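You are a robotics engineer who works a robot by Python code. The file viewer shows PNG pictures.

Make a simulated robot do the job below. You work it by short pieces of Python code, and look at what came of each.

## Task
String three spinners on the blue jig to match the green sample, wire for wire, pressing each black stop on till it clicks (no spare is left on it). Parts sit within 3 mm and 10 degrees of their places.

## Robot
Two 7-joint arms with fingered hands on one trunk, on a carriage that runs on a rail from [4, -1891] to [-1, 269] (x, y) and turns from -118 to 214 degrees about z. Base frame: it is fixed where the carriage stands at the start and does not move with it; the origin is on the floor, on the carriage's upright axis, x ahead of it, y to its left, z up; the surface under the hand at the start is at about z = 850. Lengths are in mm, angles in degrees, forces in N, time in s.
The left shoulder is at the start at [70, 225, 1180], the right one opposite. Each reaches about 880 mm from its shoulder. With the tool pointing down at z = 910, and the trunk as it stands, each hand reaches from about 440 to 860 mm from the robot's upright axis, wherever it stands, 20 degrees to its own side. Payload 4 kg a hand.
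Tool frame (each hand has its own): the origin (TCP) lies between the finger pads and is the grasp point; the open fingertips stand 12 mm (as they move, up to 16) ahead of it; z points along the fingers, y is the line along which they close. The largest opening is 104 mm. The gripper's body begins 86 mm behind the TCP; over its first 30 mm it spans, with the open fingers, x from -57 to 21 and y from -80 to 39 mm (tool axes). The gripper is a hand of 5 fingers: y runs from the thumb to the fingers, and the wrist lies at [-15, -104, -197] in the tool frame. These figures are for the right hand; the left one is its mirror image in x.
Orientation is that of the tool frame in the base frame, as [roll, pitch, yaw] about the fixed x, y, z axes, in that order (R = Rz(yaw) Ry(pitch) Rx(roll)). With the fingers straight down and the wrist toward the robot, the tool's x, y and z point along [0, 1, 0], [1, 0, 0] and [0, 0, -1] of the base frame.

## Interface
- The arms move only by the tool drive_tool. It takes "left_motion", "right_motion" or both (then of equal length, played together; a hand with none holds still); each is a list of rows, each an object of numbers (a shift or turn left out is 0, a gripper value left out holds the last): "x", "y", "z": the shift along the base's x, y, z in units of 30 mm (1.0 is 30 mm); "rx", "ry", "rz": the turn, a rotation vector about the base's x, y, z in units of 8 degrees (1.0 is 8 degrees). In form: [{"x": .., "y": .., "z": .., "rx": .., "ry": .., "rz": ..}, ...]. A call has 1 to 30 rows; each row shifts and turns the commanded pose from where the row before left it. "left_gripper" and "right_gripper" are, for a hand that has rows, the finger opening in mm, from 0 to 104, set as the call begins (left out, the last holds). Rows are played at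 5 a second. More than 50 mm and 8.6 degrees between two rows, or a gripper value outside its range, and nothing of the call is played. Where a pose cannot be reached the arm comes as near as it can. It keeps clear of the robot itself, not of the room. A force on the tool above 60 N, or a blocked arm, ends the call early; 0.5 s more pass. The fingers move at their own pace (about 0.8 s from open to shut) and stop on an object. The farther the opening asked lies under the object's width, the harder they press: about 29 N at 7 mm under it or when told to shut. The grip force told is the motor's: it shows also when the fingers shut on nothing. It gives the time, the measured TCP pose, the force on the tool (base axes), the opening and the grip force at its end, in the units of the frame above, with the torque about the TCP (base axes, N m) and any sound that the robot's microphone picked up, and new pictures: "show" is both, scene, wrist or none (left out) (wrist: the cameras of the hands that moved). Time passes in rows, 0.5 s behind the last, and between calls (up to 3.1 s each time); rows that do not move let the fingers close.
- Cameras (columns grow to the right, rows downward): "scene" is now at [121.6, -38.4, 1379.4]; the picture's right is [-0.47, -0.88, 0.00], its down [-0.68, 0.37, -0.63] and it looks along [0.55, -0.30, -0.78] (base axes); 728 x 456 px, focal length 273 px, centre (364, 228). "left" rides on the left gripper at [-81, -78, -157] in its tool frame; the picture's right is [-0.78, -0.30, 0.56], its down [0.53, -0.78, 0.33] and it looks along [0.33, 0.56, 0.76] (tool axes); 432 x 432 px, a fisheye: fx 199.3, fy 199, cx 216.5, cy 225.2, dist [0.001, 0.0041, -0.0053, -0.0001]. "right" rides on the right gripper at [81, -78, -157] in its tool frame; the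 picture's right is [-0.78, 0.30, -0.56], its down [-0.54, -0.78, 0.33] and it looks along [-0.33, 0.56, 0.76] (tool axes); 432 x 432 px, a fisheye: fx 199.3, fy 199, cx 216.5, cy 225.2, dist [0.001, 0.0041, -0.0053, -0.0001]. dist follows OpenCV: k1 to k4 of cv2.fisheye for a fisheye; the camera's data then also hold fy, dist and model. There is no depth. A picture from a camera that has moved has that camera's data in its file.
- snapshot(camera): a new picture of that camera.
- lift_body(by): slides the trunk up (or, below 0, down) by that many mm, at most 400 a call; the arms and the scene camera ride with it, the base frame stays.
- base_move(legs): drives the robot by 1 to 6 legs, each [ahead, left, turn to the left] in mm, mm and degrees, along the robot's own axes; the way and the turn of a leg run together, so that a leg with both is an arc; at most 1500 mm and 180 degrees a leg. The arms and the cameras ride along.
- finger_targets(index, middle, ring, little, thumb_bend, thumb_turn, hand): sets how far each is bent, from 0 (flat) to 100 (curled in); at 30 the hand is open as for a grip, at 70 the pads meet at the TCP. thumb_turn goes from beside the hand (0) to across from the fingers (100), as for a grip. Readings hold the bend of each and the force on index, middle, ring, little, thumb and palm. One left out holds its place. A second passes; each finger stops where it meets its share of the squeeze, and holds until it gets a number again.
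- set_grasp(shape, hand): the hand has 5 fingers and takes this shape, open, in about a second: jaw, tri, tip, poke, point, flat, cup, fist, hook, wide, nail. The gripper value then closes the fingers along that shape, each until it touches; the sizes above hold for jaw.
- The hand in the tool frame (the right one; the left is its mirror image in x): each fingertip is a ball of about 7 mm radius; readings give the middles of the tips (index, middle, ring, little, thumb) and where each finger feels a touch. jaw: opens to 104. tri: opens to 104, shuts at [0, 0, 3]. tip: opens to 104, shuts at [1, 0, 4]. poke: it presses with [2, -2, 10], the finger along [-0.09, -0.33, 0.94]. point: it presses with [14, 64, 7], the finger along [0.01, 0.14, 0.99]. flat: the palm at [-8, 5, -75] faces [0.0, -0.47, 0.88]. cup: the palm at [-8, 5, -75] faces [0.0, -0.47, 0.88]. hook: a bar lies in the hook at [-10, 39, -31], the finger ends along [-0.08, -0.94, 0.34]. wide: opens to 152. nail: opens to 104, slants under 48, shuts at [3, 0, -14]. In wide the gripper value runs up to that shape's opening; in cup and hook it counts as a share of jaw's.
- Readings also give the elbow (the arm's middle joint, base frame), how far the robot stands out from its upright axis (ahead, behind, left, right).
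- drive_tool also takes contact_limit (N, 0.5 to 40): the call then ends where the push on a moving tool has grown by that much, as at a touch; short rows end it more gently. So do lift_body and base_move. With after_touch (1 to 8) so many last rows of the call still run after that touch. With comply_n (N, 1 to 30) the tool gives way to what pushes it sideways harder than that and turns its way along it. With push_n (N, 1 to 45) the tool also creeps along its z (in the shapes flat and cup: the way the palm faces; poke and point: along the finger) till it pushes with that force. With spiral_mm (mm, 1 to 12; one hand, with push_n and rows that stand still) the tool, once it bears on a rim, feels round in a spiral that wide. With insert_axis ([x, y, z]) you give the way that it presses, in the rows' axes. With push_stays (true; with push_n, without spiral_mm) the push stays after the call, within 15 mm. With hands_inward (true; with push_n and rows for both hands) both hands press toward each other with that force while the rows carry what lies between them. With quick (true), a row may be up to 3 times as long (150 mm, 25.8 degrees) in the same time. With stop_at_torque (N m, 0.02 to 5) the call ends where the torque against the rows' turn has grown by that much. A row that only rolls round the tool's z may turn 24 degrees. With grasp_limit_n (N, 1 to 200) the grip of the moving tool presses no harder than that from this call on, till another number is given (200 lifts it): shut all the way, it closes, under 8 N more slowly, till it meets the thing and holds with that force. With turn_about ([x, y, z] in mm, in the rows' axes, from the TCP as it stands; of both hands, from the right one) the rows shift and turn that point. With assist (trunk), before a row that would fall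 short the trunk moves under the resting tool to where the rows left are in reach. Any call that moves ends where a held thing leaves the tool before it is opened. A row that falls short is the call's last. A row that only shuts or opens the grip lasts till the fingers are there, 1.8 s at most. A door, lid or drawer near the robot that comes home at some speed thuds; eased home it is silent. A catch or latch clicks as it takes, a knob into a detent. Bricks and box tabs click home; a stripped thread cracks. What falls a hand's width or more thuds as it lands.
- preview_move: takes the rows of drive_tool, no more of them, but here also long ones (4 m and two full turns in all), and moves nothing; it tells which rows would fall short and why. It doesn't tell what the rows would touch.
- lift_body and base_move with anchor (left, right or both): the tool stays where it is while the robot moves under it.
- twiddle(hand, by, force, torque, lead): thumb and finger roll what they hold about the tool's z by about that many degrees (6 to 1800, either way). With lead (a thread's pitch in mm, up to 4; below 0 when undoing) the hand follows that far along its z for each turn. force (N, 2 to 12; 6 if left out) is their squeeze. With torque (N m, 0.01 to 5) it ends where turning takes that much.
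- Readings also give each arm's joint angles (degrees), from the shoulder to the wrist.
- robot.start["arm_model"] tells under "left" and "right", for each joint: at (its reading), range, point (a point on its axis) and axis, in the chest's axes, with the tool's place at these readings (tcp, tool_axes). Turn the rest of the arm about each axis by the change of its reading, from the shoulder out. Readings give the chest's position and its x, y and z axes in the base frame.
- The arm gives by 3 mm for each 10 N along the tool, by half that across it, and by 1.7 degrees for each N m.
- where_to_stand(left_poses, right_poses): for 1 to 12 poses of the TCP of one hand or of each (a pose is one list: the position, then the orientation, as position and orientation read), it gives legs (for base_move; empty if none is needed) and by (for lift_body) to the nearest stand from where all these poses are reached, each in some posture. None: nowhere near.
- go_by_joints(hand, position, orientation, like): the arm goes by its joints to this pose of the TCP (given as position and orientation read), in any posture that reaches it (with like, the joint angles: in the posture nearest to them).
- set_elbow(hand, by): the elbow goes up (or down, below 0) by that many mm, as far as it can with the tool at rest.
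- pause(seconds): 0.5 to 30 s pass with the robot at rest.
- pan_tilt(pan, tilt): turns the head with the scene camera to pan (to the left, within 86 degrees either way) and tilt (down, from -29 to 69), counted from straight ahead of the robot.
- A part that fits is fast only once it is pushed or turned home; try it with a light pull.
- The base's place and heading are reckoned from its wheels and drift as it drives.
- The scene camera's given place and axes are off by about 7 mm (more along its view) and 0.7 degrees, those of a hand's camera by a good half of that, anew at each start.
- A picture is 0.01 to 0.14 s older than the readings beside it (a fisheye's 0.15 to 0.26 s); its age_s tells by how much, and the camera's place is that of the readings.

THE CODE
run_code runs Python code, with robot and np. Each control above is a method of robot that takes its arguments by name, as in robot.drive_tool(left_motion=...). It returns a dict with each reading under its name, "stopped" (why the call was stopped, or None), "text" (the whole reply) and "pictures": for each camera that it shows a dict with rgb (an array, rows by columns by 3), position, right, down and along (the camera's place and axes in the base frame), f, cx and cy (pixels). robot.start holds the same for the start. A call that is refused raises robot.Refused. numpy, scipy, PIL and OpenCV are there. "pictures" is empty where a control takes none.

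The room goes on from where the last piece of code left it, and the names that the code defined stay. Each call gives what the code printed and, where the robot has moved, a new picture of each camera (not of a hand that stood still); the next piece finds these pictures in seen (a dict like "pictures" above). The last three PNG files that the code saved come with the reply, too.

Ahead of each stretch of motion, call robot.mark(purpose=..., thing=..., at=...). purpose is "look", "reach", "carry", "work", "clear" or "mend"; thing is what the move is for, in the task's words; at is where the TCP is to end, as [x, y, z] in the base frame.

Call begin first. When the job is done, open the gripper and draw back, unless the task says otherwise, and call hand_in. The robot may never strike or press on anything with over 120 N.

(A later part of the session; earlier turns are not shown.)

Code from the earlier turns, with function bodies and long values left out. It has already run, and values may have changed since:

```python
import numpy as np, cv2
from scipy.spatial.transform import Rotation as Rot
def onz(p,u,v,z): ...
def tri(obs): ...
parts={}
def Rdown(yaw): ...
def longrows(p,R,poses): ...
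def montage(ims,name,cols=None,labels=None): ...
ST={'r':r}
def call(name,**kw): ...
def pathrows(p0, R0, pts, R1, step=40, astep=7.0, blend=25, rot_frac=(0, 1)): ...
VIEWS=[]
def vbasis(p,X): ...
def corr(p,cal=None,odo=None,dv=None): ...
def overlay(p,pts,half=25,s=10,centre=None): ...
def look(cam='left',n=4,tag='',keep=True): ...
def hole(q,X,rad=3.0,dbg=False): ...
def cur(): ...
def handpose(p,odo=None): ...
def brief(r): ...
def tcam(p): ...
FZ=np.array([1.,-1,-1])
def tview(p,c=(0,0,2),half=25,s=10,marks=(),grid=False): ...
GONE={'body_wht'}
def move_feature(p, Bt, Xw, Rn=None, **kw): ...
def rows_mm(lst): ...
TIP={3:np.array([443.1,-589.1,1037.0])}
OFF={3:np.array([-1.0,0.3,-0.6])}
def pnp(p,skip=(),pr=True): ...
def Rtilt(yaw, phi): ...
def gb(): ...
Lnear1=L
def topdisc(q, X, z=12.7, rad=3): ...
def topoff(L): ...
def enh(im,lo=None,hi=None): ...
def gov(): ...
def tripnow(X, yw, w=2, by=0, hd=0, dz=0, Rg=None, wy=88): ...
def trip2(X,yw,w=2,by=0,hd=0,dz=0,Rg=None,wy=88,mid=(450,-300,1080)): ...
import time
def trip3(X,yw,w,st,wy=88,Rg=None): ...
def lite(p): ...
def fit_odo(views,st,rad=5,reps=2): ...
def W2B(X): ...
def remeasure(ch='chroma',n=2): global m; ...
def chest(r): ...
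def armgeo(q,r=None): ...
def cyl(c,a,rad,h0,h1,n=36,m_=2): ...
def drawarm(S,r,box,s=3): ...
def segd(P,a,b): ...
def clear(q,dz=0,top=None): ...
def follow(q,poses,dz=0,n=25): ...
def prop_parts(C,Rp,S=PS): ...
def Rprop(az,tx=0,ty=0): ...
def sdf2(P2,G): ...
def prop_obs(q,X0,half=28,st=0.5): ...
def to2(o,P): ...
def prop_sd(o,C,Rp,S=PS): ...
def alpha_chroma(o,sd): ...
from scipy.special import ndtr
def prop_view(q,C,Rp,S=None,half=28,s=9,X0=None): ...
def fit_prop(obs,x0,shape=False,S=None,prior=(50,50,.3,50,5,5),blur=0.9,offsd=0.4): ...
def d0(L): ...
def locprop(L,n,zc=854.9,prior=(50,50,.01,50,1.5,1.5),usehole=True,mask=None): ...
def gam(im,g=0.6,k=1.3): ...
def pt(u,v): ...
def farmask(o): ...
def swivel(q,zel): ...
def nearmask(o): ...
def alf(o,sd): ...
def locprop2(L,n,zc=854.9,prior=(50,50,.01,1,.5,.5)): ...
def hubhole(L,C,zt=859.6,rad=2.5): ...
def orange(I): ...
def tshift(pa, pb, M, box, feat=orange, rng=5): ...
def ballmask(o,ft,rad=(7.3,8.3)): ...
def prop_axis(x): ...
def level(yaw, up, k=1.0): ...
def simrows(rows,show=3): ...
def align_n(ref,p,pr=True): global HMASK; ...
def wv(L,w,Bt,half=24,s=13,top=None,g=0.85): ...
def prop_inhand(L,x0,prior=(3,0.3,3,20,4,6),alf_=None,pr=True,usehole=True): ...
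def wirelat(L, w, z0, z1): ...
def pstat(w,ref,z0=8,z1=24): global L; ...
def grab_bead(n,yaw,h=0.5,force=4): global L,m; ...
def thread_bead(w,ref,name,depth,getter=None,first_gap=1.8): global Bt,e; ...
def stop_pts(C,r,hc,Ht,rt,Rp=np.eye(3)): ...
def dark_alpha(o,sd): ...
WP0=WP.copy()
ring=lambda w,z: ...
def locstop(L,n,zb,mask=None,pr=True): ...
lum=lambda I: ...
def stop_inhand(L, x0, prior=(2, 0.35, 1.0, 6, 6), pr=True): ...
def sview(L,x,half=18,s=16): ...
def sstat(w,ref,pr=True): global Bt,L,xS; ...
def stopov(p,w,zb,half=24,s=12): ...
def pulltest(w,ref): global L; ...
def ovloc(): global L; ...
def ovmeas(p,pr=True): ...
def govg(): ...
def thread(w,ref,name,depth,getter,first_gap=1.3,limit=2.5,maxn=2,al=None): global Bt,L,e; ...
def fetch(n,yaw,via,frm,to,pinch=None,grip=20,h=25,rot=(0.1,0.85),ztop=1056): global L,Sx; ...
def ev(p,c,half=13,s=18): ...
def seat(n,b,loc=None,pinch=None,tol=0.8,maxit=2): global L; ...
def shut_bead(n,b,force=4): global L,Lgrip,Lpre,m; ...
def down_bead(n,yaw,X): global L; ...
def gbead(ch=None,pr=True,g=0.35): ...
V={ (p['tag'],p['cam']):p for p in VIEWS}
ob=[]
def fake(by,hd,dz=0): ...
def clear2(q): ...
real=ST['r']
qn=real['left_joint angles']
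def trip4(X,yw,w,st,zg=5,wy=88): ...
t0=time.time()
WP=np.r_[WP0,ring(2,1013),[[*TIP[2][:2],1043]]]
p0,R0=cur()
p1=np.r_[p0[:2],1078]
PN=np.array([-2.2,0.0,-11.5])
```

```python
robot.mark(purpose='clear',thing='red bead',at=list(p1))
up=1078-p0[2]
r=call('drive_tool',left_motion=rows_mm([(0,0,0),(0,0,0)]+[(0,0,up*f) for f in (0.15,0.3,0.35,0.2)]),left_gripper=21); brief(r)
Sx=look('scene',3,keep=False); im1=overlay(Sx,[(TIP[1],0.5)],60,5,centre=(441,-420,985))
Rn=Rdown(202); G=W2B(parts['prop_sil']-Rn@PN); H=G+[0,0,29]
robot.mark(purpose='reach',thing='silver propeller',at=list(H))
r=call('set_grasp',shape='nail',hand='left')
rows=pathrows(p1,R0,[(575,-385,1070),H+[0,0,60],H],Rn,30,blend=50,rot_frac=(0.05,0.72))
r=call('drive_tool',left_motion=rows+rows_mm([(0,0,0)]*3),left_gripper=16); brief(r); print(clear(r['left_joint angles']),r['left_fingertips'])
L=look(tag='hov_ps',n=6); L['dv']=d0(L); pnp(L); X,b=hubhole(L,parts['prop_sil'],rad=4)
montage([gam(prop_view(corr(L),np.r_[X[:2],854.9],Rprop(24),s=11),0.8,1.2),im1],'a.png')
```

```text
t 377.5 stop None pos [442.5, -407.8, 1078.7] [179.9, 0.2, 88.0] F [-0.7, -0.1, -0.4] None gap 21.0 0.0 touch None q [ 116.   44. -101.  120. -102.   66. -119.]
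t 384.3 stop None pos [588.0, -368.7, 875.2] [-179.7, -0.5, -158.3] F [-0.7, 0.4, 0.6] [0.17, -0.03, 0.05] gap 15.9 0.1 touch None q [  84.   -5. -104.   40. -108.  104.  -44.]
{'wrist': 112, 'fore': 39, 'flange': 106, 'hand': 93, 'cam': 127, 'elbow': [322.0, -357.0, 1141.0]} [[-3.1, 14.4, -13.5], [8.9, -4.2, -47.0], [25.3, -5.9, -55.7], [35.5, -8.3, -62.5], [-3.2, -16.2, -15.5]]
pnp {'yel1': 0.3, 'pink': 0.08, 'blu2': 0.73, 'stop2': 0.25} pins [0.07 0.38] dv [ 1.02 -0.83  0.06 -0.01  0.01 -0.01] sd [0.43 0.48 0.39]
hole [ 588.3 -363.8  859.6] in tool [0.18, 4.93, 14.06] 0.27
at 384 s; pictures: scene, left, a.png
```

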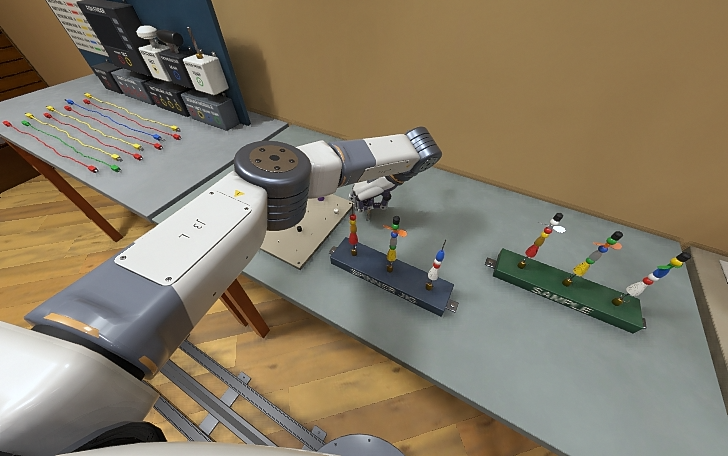

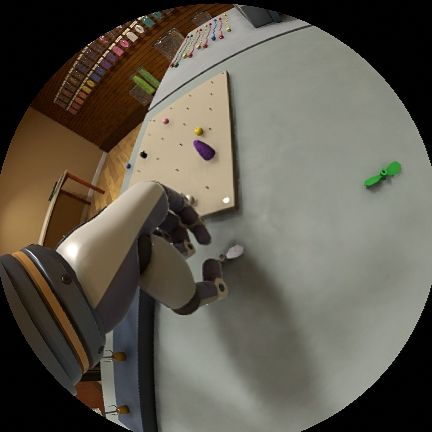

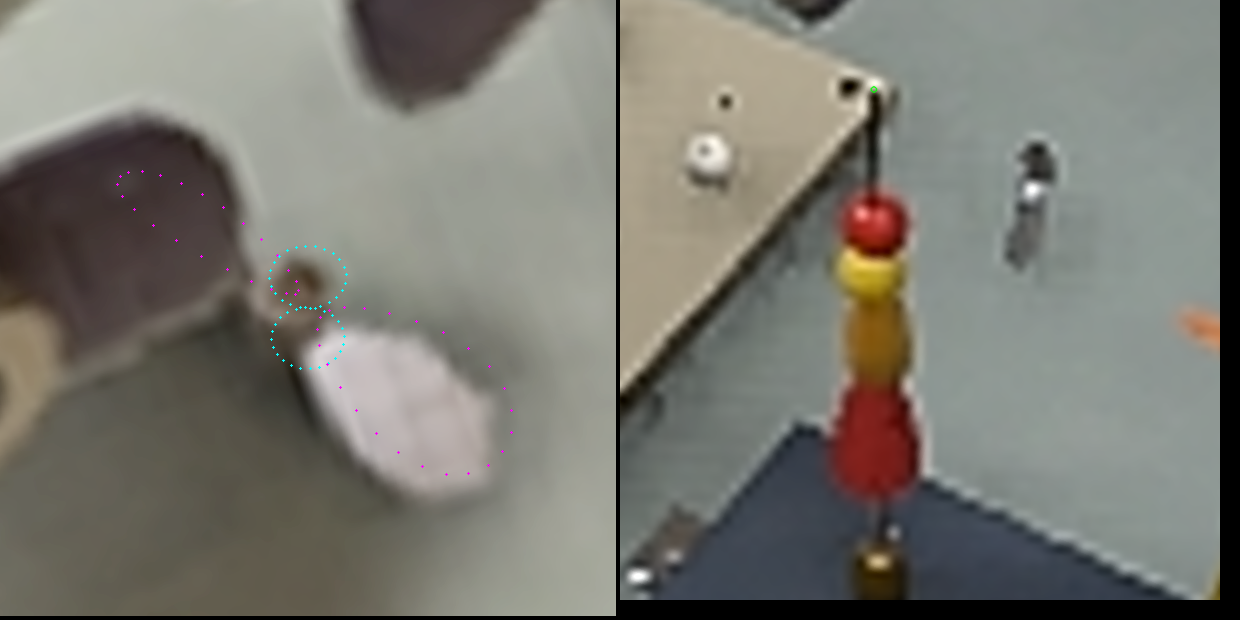

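```python
r=call('set_elbow',hand='left',by=50); brief(r); print(clear(r['left_joint angles']))
L=look(tag='hov_ps2',n=6); L['dv']=d0(L); pnp(L); Lhov=L; T,R=handpose(L); print(R.T@(parts['prop_sil']-T))
def alf_bright(o,sd):
    Y=o['I'].mean(-1); G=o['G']; al=np.zeros_like(Y); c=G[(sd<-2)&o['ok']].mean(0); ang=np.degrees(np.arctan2(G[...,1]-c[1],G[...,0]-c[0]))
    for a0 in range(-180,180,45):
        k=(ang>=a0)&(ang<a0+45); kb=k&(sd>1.8)&(sd<3.5)&o['ok']; kf=k&(sd<-1.3)&o['ok']
        if kb.sum()>3 and kf.sum()>3: bg=np.median(Y[kb]); fg=np.median(Y[kf]); al[k]=np.clip((Y[k]-bg)/(fg-bg if abs(fg-bg)>8 else 1e3),0,1) if abs(fg-bg)>8 else ndtr(-sd[k]/0.8)
        else: al[k]=ndtr(-sd[k]/0.8)
    return al
def blademask(o,C,Rp,sg):
    u=to2(o,np.array([C,C+Rp[:,0]*sg*20])); d=u[1]-u[0]; return (o['G']-u[0])@d/(d@d)>0.36
def locsil(L,C,az=24,prior=(3,3,.01,1.0,.5,.5)):
    q=corr(L); o=prop_obs(q,C); o['ok']=blademask(o,C,Rprop(az),1); o['alf']=alf_bright
    x,S_,sdv,off=fit_prop([o],[*C,az,0,0],prior=prior,offsd=0.01,blur=0.6); T,R=handpose(L); b=R.T@(x[:3]-T); print('sil',x.round(1),'hub in tool',b.round(2).tolist()); return x,b
x,b=locsil(L,parts['prop_sil']); im0=gam(prop_view(corr(L),x[:3],Rprop(*x[3:]),s=11),0.8,1.2)
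Xs=(x[:3]+parts['prop_sil'])/2
r=move_feature(L,PN,Xs+[0,0,2.2],Rn,step=9,still=3,contact_limit=3); print(clear(r['left_joint angles']),r['left_fingertips'])
L=look(tag='at_ps',n=6); L['dv']=d0(L); pnp(L); T,R=handpose(L); print('map in tool',R.T@(parts['prop_sil']-T)); x,b=locsil(L,parts['prop_sil'])
montage([im0,gam(prop_view(corr(L),x[:3],Rprop(*x[3:]),s=11),0.7,1.4)],'a.png')
```

```text
t 385.8 stop None pos [588.1, -368.3, 874.8] [-179.7, -0.5, -158.3] F [0.5, 0.2, 0.0] None gap 15.9 0.1 touch None q [  94.  -10. -133.   40.  -78.   93.  -43.]
{'wrist': 111, 'fore': 65, 'flange': 105, 'hand': 93, 'cam': 126, 'elbow': [328.0, -382.0, 1186.0]}
pnp {'yel1': 0.39, 'pink': 0.17, 'blu2': 0.87, 'stop2': 0.2} pins [0.14 0.46] dv [ 0.71 -0.83  0.45  0.01  0.03 -0.01] sd [0.44 0.49 0.4 ]
[ 0.7  1.9 18.8]
sil [ 588.7 -366.3  854.9   23.7    0.1    0.1] hub in tool [0.71, 1.97, 18.76]
shift [-3.51, 0.53, -28.06]
t 387.8 stop None pos [584.9, -367.4, 844.2] [179.7, 0.1, -157.8] F [1.0, 0.5, -0.3] [0.01, 0.03, -0.22] gap 15.9 0.1 touch None q [  88.   -9. -126.   38.  -87.   94.  -42.]
{'wrist': 100, 'fore': 36, 'flange': 102, 'hand': 90, 'cam': 122, 'elbow': [327.0, -378.0, 1156.0]} [[-3.1, 14.4, -13.5], [8.9, -4.2, -47.0], [25.3, -5.9, -55.7], [35.5, -8.3, -62.5], [-3.2, -16.2, -15.5]]
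pnp {'yel1': 0.41, 'pink': 0.36, 'blu2': 0.74, 'stop2': 0.13} pins [0.55 0.48] dv [ 0.96 -0.13 -0.07  0.05  0.04 -0.02] sd [0.45 0.51 0.38]
map in tool [ -1.9   0.  -10.7]
sil [ 588.3 -365.9  854.9   22.6    0.1    0.2] hub in tool [-1.67, 0.64, -10.74]
at 388 s; pictures: scene, left, a.png
```

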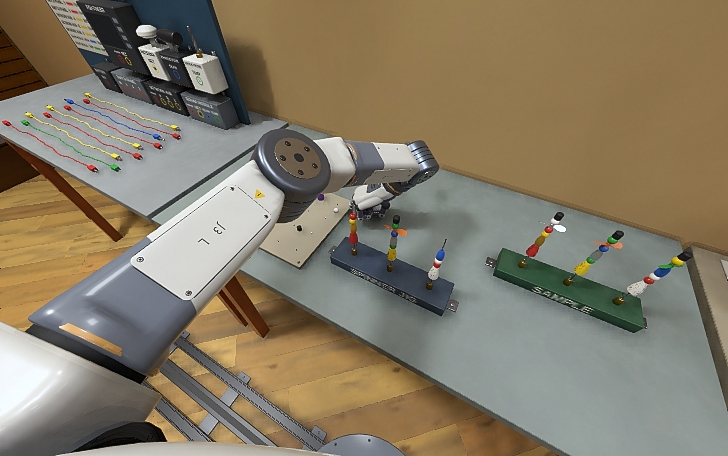

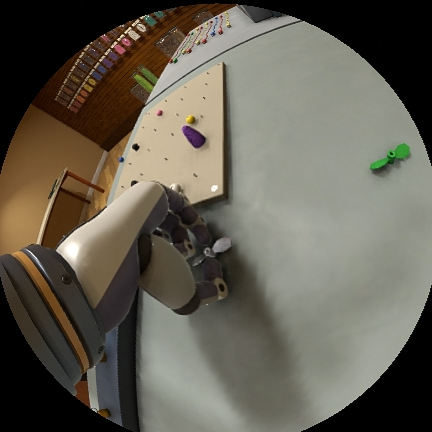

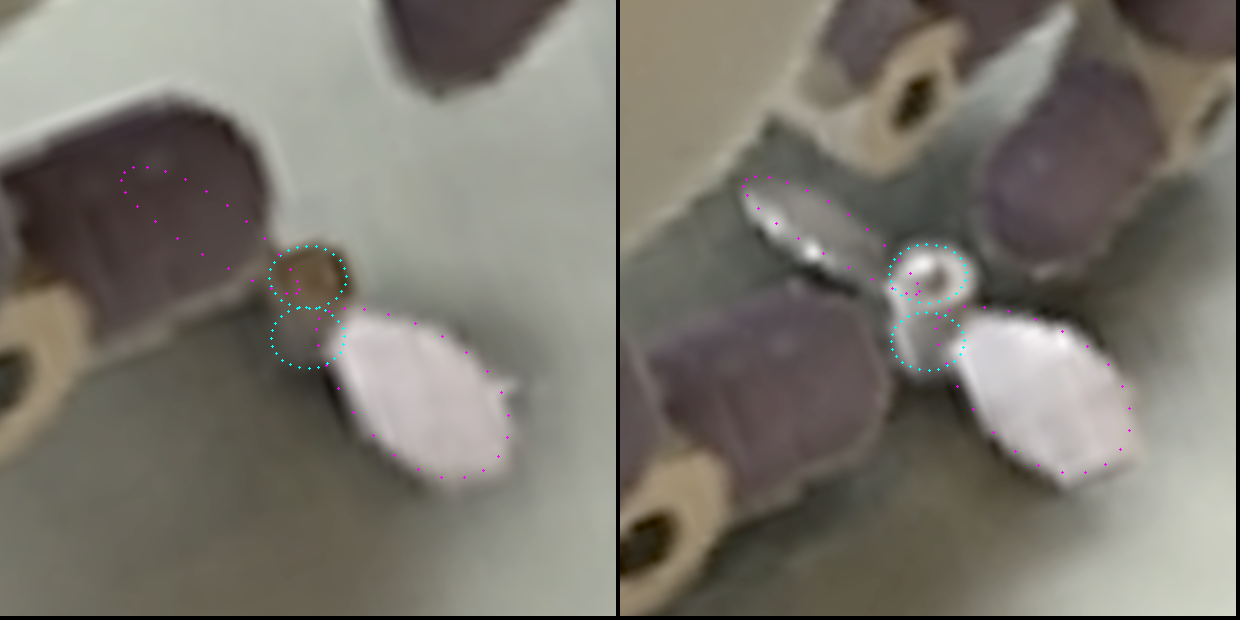

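```python
T,R=handpose(L); d=R@np.array([0.2,0.4,0.9])
r=call('drive_tool',left_motion=rows_mm([d,(0,0,0),(0,0,0),(0,0,0)]),push_n=2); brief(r); print(r['left_fingertips'],r['left_finger forces'])
L=look(tag='at_ps2',n=6); L['dv']=d0(L); pnp(L,pr=False); T,R=handpose(L)
q=tcam(L); h=hole(q,np.array([-2.4,0.2,-16.2])*FZ,rad=2.0); Xh=onz(q,*h['uv'],16.2)*FZ; print('hole in tool',Xh.round(2),h['s'],'TCP z',T[2])
Mh=np.r_[Xh[:2],-11.5]; ft=np.array(r['left_fingertips'])+[1.1,0.95,0.5]
montage([gam(tview(L,c=(0,0,-12),half=22,s=14,marks=[(ft[0],7),(ft[4],7),(Mh-[0,0,4.7],3.4),(Mh+[0,0,4.9],3.4)]),0.7,1.4)],'a.png')
```

```text
t 388.9 stop None pos [585.6, -368.3, 843.3] [179.7, 0.1, -157.8] F [0.0, 0.2, 1.0] [-0.22, 0.08, 1.23] gap 16.4 0.0 touch [[-7.5, 12.6, -6.6], None, None, None, None] q [  88.   -9. -126.   38.  -87.   94.  -42.]
[[-3.1, 15.1, -13.5], [8.9, -4.2, -47.0], [25.3, -5.9, -55.7], [35.5, -8.3, -62.5], [-3.2, -16.2, -15.5]] [1.4, 0.0, 0.0, 0.1, 0.0, 0.1]
hole in tool [ -2.    0.6 -16.2] 0.21878794400726864 TCP z 842.5617980045297
at 389 s; pictures: scene, a.png
```

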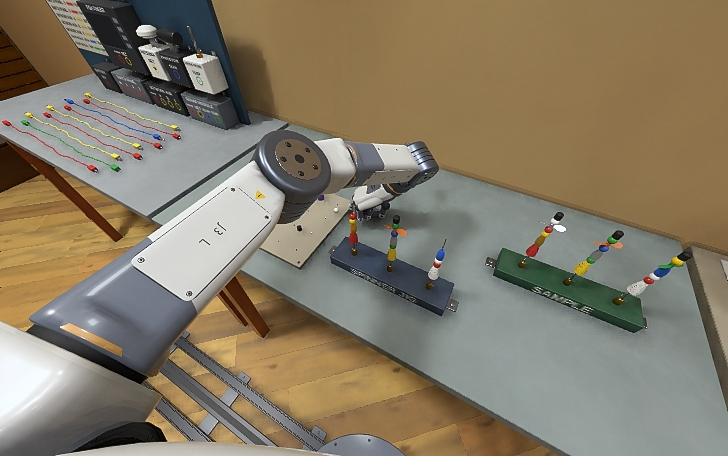

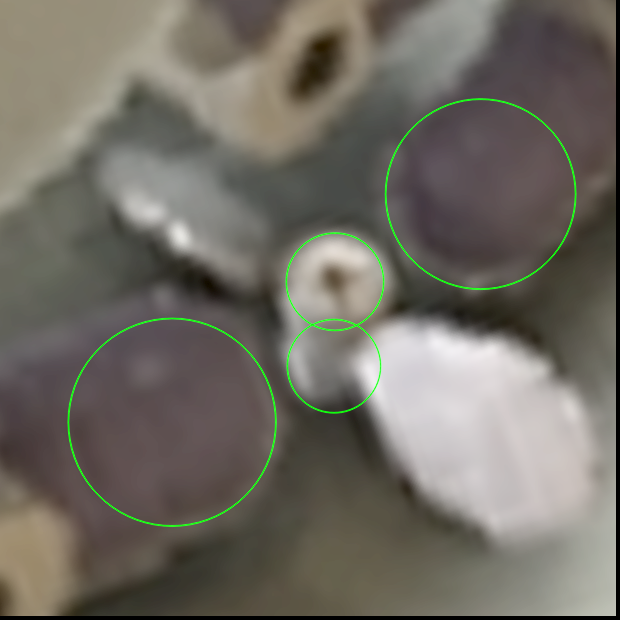

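```python
Lpre=L
r=call('drive_tool',left_motion=rows_mm([(0,0,0)]*4),left_gripper=0,grasp_limit_n=2.5,push_n=2); brief(r); print(r['left_fingertips'],r['left_finger forces'])
L=Lgrip=look(keep=False,n=6); L['dv']=d0(L)
montage([gam(tview(p,c=(0,0,-12),half=24,s=13,marks=[(Mh-[0,0,4.7],3.4),(Mh+[0,0,4.9],3.4)]),0.7,1.4) for p in(Lpre,L)],'a.png')
```

```text
t 390.3 stop None pos [585.4, -368.1, 843.0] [179.7, 0.1, -157.8] F [-0.7, 1.4, 1.3] [-0.37, 0.51, 2.49] gap 4.8 2.5 touch [[-6.3, 5.6, -9.9], None, None, None, [-2.8, -5.8, -14.7]] q [  88.   -9. -126.   38.  -87.   94.  -42.]
[[-3.7, 6.5, -13.3], [9.1, -4.0, -48.0], [25.8, -7.3, -55.6], [36.6, -7.7, -62.8], [-2.5, -13.1, -15.5]] [3.5, 0.0, 0.0, 0.1, 1.1, 0.0]
at 390 s; pictures: scene, left, a.png
```

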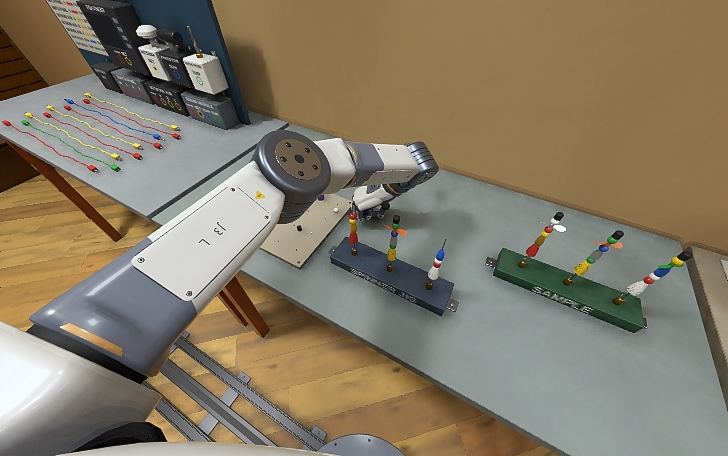

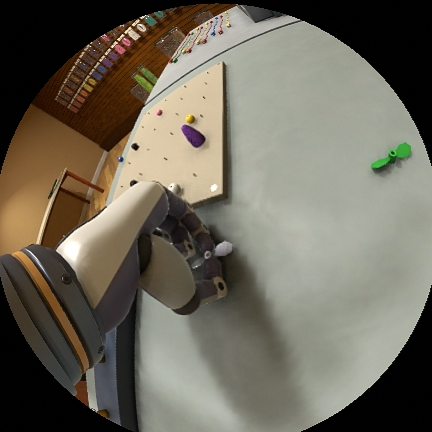

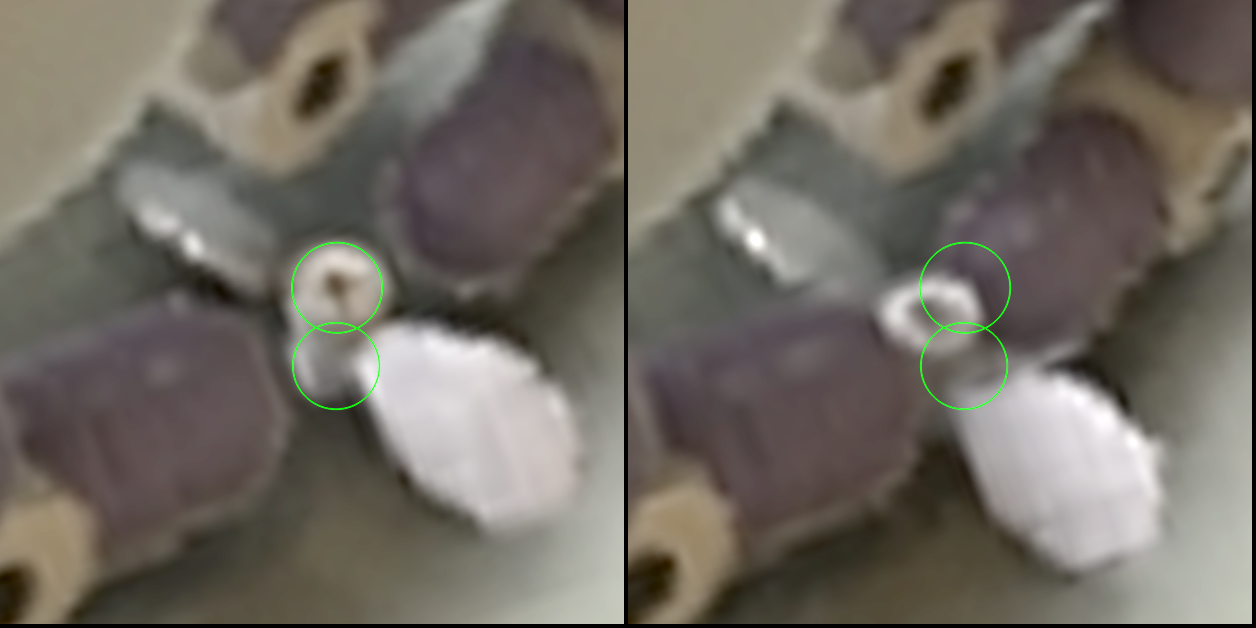

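```python
robot.mark(purpose='carry',thing='silver propeller to wire 1',at=[441.5,-409.5,1038])
r=call('drive_tool',left_motion=rows_mm([(0,0,4),(0,0,8),(0,0,0),(0,0,0),(0,0,0)])); brief(r); print(r['left_fingertips'],r['left_finger forces'])
L=look(keep=False,n=8); L['dv']=d0(L)
lum=lambda I:np.log(I.mean(-1)+8)
print(tshift(Lgrip,L,Mh,(0,18,2,21),feat=lum),tshift(Lgrip,L,Mh,(-7,2,-5,2),feat=lum,rng=2))
montage([gam(tview(p,c=(0,0,-12),half=24,s=13,marks=[(Mh-[0,0,4.7],3.4),(Mh+[0,0,4.9],3.4)]),0.7,1.4) for p in(Lgrip,L)],'a.png')
```

```text
t 391.4 stop None pos [585.0, -367.8, 854.4] [179.7, 0.1, -157.8] F [1.1, -0.2, -0.4] [0.05, 0.18, -0.03] gap 1.9 2.3 touch [[-3.8, 0.0, -14.6], None, None, None, [-3.3, -6.2, -15.3]] q [  88.   -7. -122.   39.  -92.   97.  -42.]
[[-3.9, 4.3, -13.5], [9.3, -3.5, -51.3], [25.5, -6.5, -60.3], [36.6, -7.2, -65.6], [-1.8, -13.6, -15.4]] [2.1, 0.1, 0.0, 0.0, 2.0, 0.0]
(array([0.5, 0. ]), np.float64(0.9292569455427984)) (array([ 1.1, -0.2]), np.float64(0.5617566247902145))
at 391 s; pictures: scene, left, a.png
```

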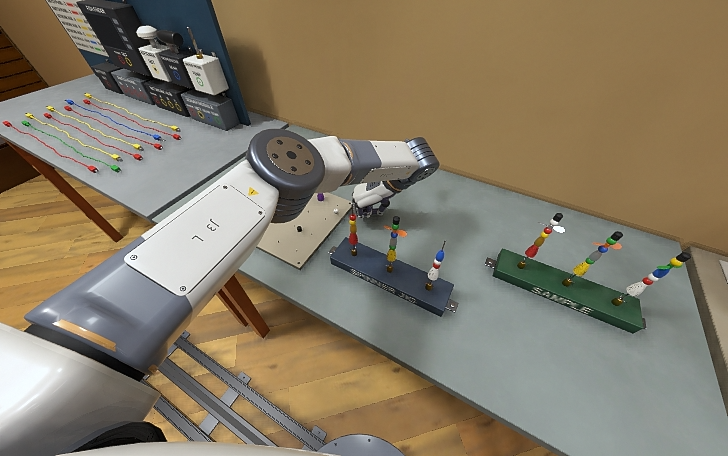

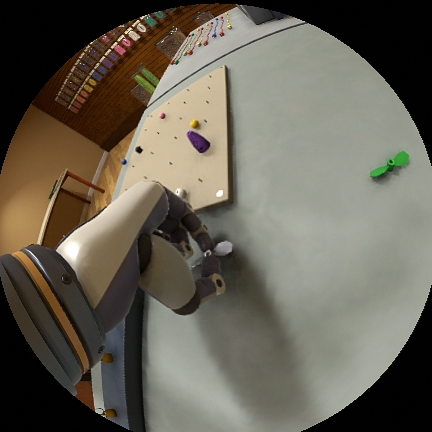

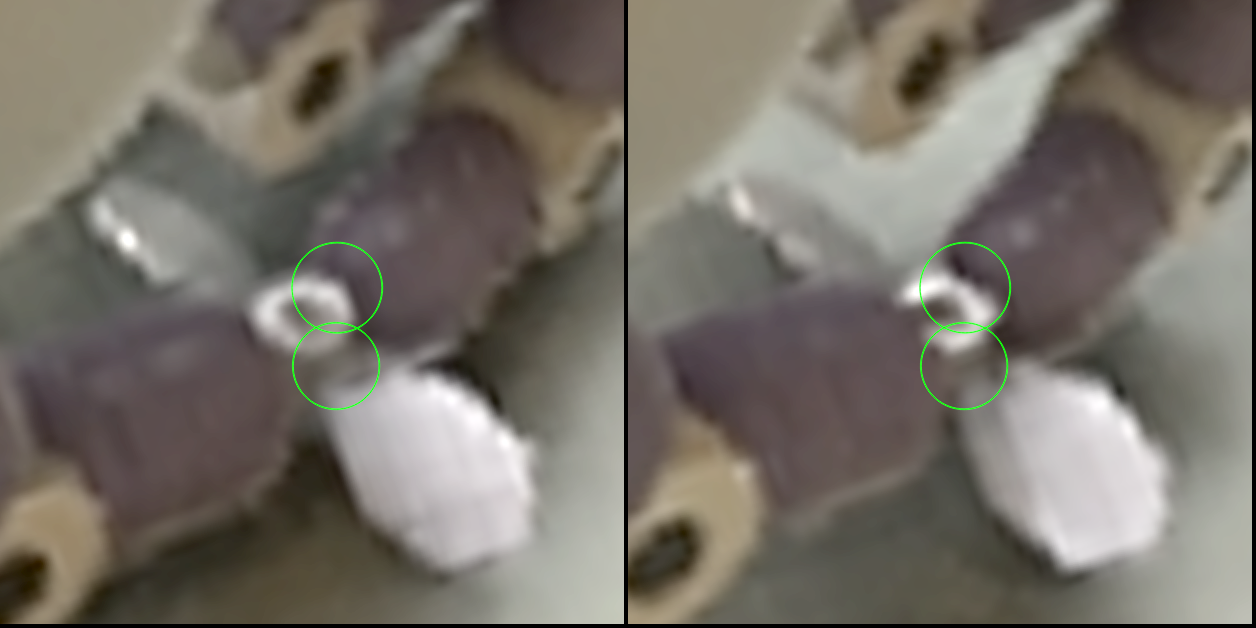

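```python
GONE.add('prop_sil')
def tpt(p,u,v,c=(0,0,-12),half=24,s=13):
    q=tcam(p); X=np.array(c,float)*FZ; a,r_,d,D=vbasis(q,X); return X+(u/s-half)*r_+(v/s-half)*d
def sil_inhand(p,x0,hp_,prior,both=True):
    q=tcam(p); x0=np.array(x0,float); o=prop_obs(q,x0[:3]); Rp=Rprop(*x0[3:]); o['ok']=blademask(o,x0[:3],Rp,-1); o['alf']=alf_bright; o['hole']=hp_
    x,S_,sdv,off=fit_prop([o],x0,prior=prior,offsd=0.01,blur=0.6); Rp=Rprop(*x[3:])
    print('  centre',(x[:3]*FZ).round(2).tolist(),'az,tx,ty',x[3:].round(1),'bottom',((x[:3]-Rp[:,2]*4.9)*FZ).round(2).tolist(),sdv.round(1)); return x,o
hg=hole(tcam(Lgrip),tpt(Lgrip,303,316),rad=1.2)['X']; hl=hole(tcam(L),tpt(L,310,311),rad=1.2)['X']
xg,og=sil_inhand(Lgrip,np.r_[np.array([-2.2,-2.5,-11.5])*FZ,-5,0,0],hg,(3,3,0.1,10,4,4))
xl,ol=sil_inhand(L,np.r_[xg[:3],xg[3],xg[4]+5,xg[5]],hl,(2,0.5,0.5,10,6,5))
montage([gam(prop_view(o['q'],x[:3],Rprop(*x[3:]),s=12,half=26),0.7,1.3) for x,o in((xg,og),(xl,ol))],'a.png')
```

```text
centre [-2.04, -2.89, -11.5] az,tx,ty [-3.4 -2.5  0.7] bottom [-2.1, -2.69, -6.61] [0.3 0.2 0.1 1.2 2.4 2.2]
  centre [-2.54, -2.55, -11.98] az,tx,ty [-4.8 -1.9  0.3] bottom [-2.59, -2.4, -7.09] [0.4 0.3 0.4 1.3 2.5 2.3]
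at 391 s; pictures: a.png
```

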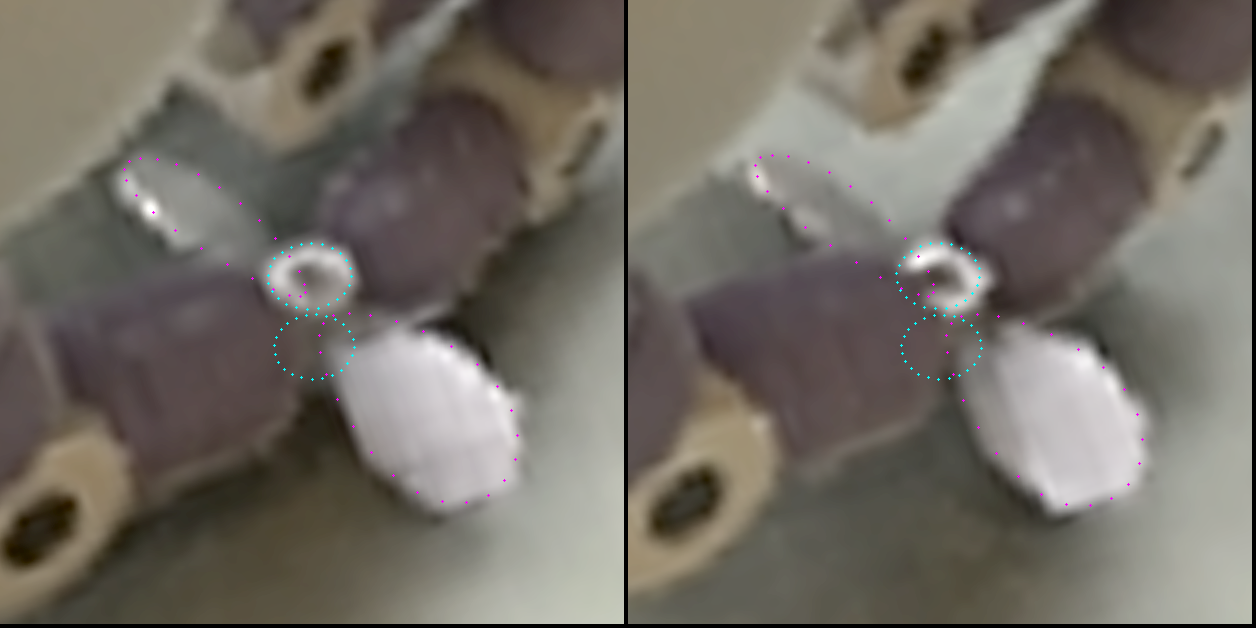

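```python
Lref_p=L; xP=np.r_[np.array([-2.55,-2.3,-11.5])*FZ,-4.8,3,0]; Bt=(xP[:3]-Rprop(*xP[3:])[:,2]*4.9)*FZ
Rn=level(88,prop_axis(xP),1.0); p0,R0=cur(); H=TIP[1]+[0,0,9]-Rn@Bt+OFF[1]
rows=pathrows(p0,R0,[p0+[0,0,60],(580,-378,1000),(555,-388,1072),(H[0]+14,H[1]+3,1070),H],Rn,30,blend=40,rot_frac=(0.15,0.92))
s=robot.preview_move(left_motion=rows).get('left hand would fall short'); print(s,len(rows)); simrows(rows,100)
assert not s and len(rows)<=27
r=call('drive_tool',left_motion=rows+rows_mm([(0,0,0)]*3)); brief(r); print(r['left_fingertips'],r['left_finger forces'],r['left_elbow'])
L=look(keep=False,n=8); L['dv']=d0(L); align_n(Lnear1,L); T,R=handpose(L); print('hole-tip',T+R@Bt-TIP[1],'wire lat',wirelat(L,1,6,22)[0])
montage([wv(L,1,Bt),gam(prop_view(tcam(L),xP[:3],Rprop(*xP[3:]),s=12,half=26),0.8,1.1)],'a.png')
```

```text
None 23
[ 586. -367.  860.] [ 180.    0. -158.] {'wrist': 105, 'fore': 45, 'flange': 103, 'hand': 92, 'cam': 123} [327.0, -368.0, 1163.0]
[ 445. -407. 1039.] [177.   0.  88.] {'wrist': 183, 'fore': 186, 'flange': 90, 'hand': 22, 'cam': 150} [136.0, -144.0, 1304.0]
min {'wrist': 105, 'fore': 45, 'flange': 89, 'hand': 22, 'cam': 123} [ 120.   43. -114.  124. -112.   55. -110.]
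t 396.7 stop None pos [442.1, -406.9, 1040.6] [177.2, 0.4, 88.2] F [0.0, 0.0, -0.6] [-0.15, 0.29, -0.23] gap 2.2 2.3 touch [[-3.7, -0.4, -13.6], None, None, None, [-2.5, -6.9, -14.6]] q [ 106.   46.  -99.  124. -114.   65. -115.]
[[-4.3, 4.6, -14.0], [9.3, -3.5, -51.3], [25.5, -6.5, -60.3], [36.6, -7.2, -65.6], [-1.8, -13.6, -15.4]] [2.4, 0.0, 0.1, 0.0, 2.4, 0.0] [140.2, -130.0, 1246.5]
align 15530 cc 0.84 [-0.6  -1.96  0.85 -0.06 -0.05 -0.05] sd [0.06 0.1  0.07 0.01 0.01 0.01]
hole-tip [-1.3 -0.2 10.6] wire lat -0.5800680991001922
at 397 s; pictures: scene, left, a.png
```

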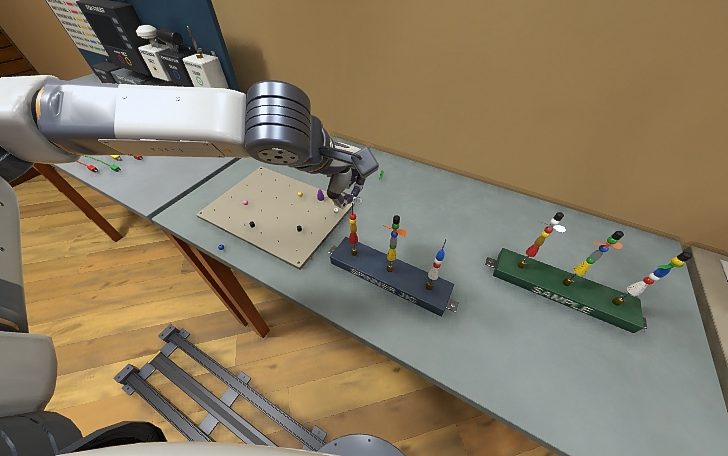

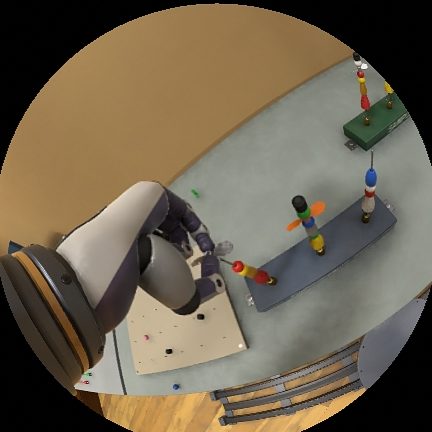

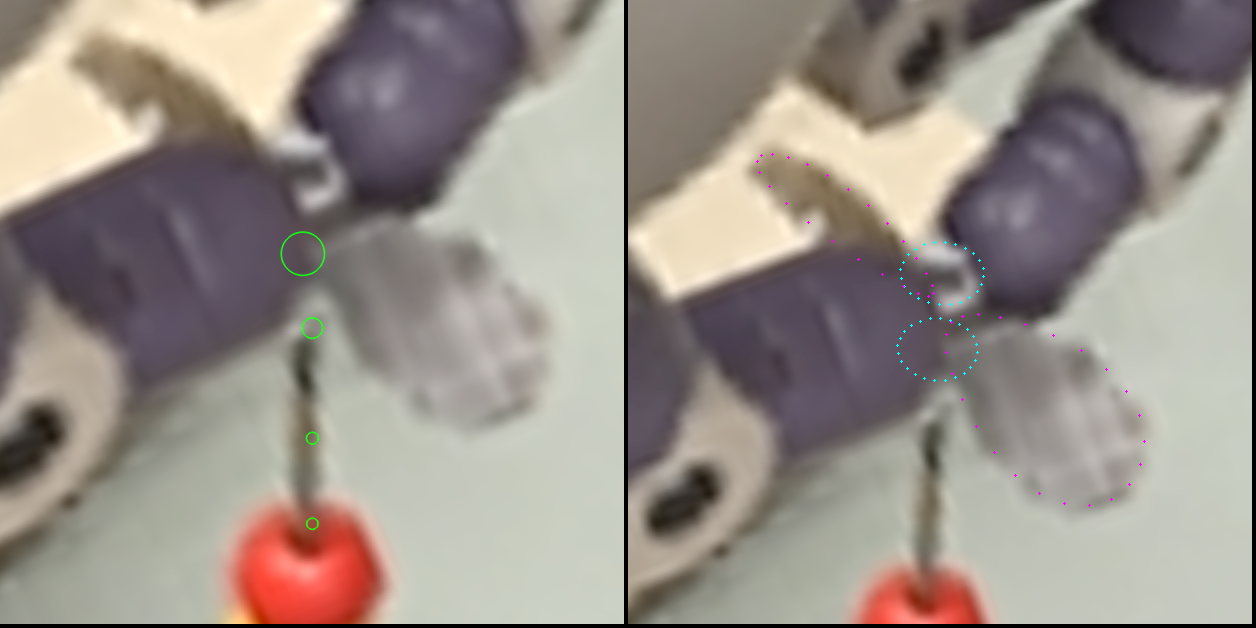

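```python
wl,r_=wirelat(L,1,6,22); print(wl,r_,Bt); Lw=L; BtP=Bt.copy(); FEAT=lum
robot.mark(purpose='carry',thing='silver propeller to wire 1',at=list(W2B(TIP[1]+[0,0,2.3+BtP[2]])))
r=move_feature(L,Bt,TIP[1]+wl*r_+[0,0,2.3],None,step=12,still=3)
e=pstat(1,Lnear1)
```

```text
-0.5800680991001922 [ 0.6 -0.8  0. ] [-2.5 -2.6 -6.6]
shift [0.94, 0.62, -8.28]
t 397.6 stop None pos [444.5, -405.8, 1031.4] [177.2, 0.4, 88.2] F [0.9, 0.3, -0.6] [0.08, -0.19, -0.6] gap 2.2 2.2 touch [[-4.1, 0.4, -14.6], None, None, None, [-4.0, -5.7, -14.9]] q [ 106.   46. -100.  124. -115.   64. -115.]
wire lat 0.03 blade shifts [ 0.3 -0.2] [-0.  0.] hole-tip [0.65, 0.47, 1.61]
at 398 s; pictures: scene, left, a.png
```

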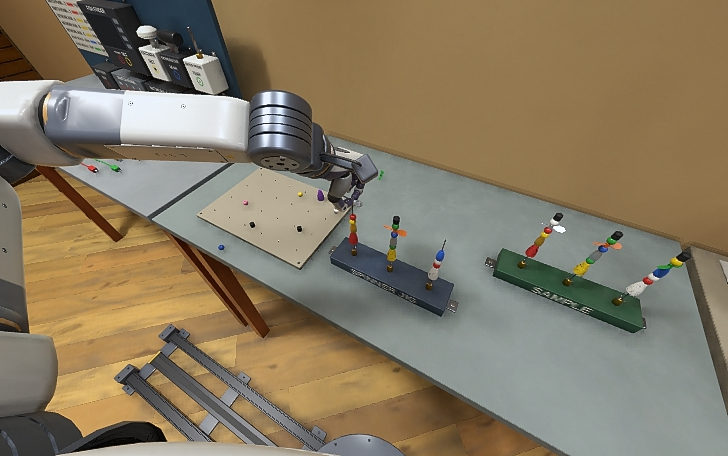

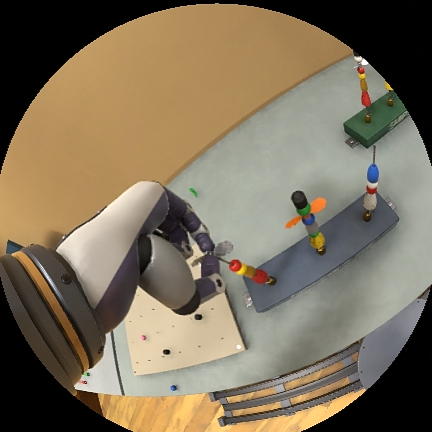

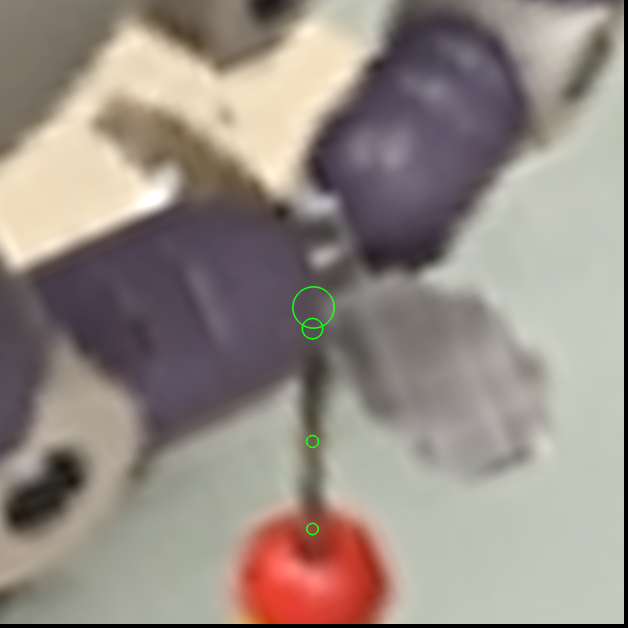

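```python
robot.mark(purpose='work',thing='thread silver propeller on wire 1',at=list(W2B(TIP[1]+[0,0,BtP[2]-22])))
r=call('drive_tool',left_motion=rows_mm([(-0.45,-0.35,-0.6)]+[(0,0,-0.8)]*6+[(0,0,0)]*2),contact_limit=2.5); brief(r)
e=pstat(1,Lnear1,10,24)
```

```text
t 399.6 stop None pos [446.5, -408.0, 1026.5] [177.2, 0.4, 88.2] F [0.5, 0.6, -0.1] [0.46, 0.2, -0.29] gap 2.2 2.3 touch [[-2.8, 0.3, -13.4], None, None, None, [-3.3, -6.5, -15.7]] q [ 106.   45. -100.  124. -116.   64. -114.]
wire lat 0.06 blade shifts [0.9 1.4] [ 0.1 -0.4] hole-tip [0.38, -0.96, -3.31]
at 400 s; pictures: scene, left, a.png
```

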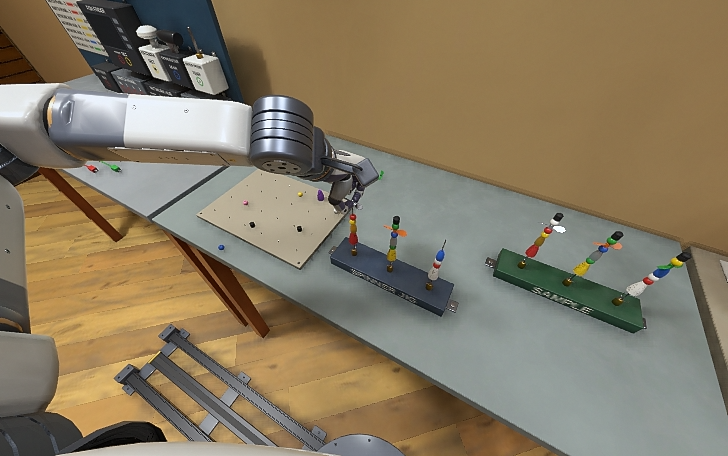

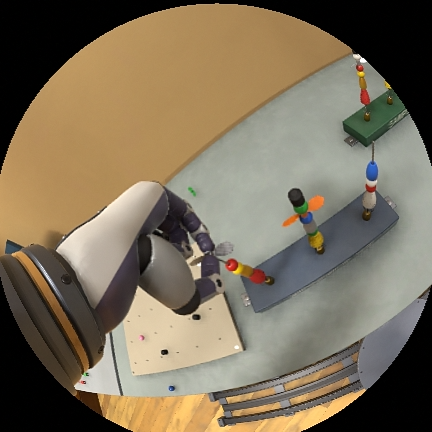

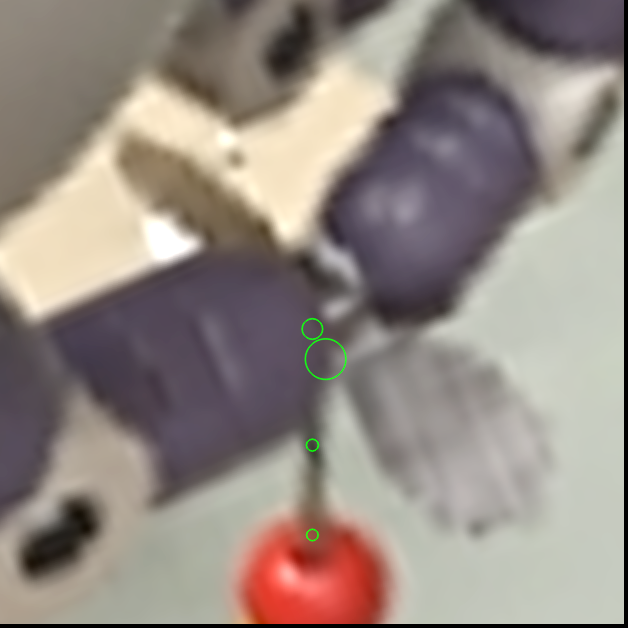

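```python
print(xP)
montage([enh(tview(Lw,c=(-2,-2,-10),half=26,s=14),4,220),enh(tview(L,c=(-2,-2,-10),half=26,s=14),4,220)],'a.png')
```

```text
[-2.5  2.3 11.5 -4.8  3.   0. ]
at 400 s; pictures: a.png
```

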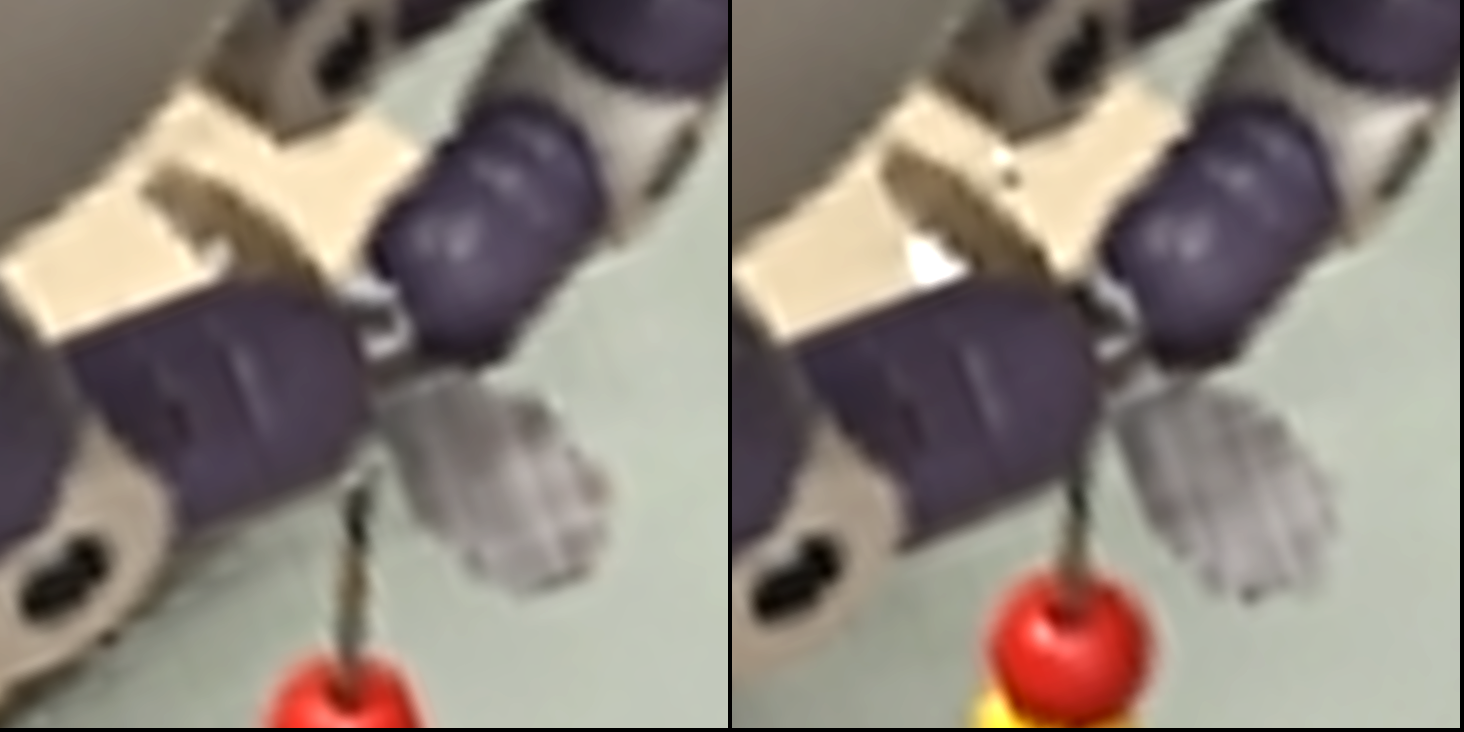

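```python
r=call('drive_tool',left_motion=rows_mm([(-0.2,0.5,-0.5),(-0.1,0.2,-0.8)]+[(0,0,-0.9)]*4+[(0,0,0)]*2),contact_limit=2.5); brief(r)
e=pstat(1,Lnear1,14,24)
montage([enh(tview(Lw,c=(-2,-2,-10),half=26,s=14),4,220),enh(tview(L,c=(-2,-2,-10),half=26,s=14),4,220)],'b.png')
```

```text
t 401.4 stop None pos [442.7, -406.1, 1022.2] [177.2, 0.4, 88.2] F [0.0, 0.8, 0.0] [-0.59, -0.19, 0.28] gap 2.2 3.0 touch [[-3.4, -0.5, -14.3], None, None, None, [-2.4, -6.3, -14.6]] q [ 105.   46. -101.  124. -117.   64. -114.]
wire lat 0.38 blade shifts [ 2.  -0.2] [0.  0.1] hole-tip [-0.06, 0.47, -8.38]
at 401 s; pictures: scene, left, a.png, b.png
```

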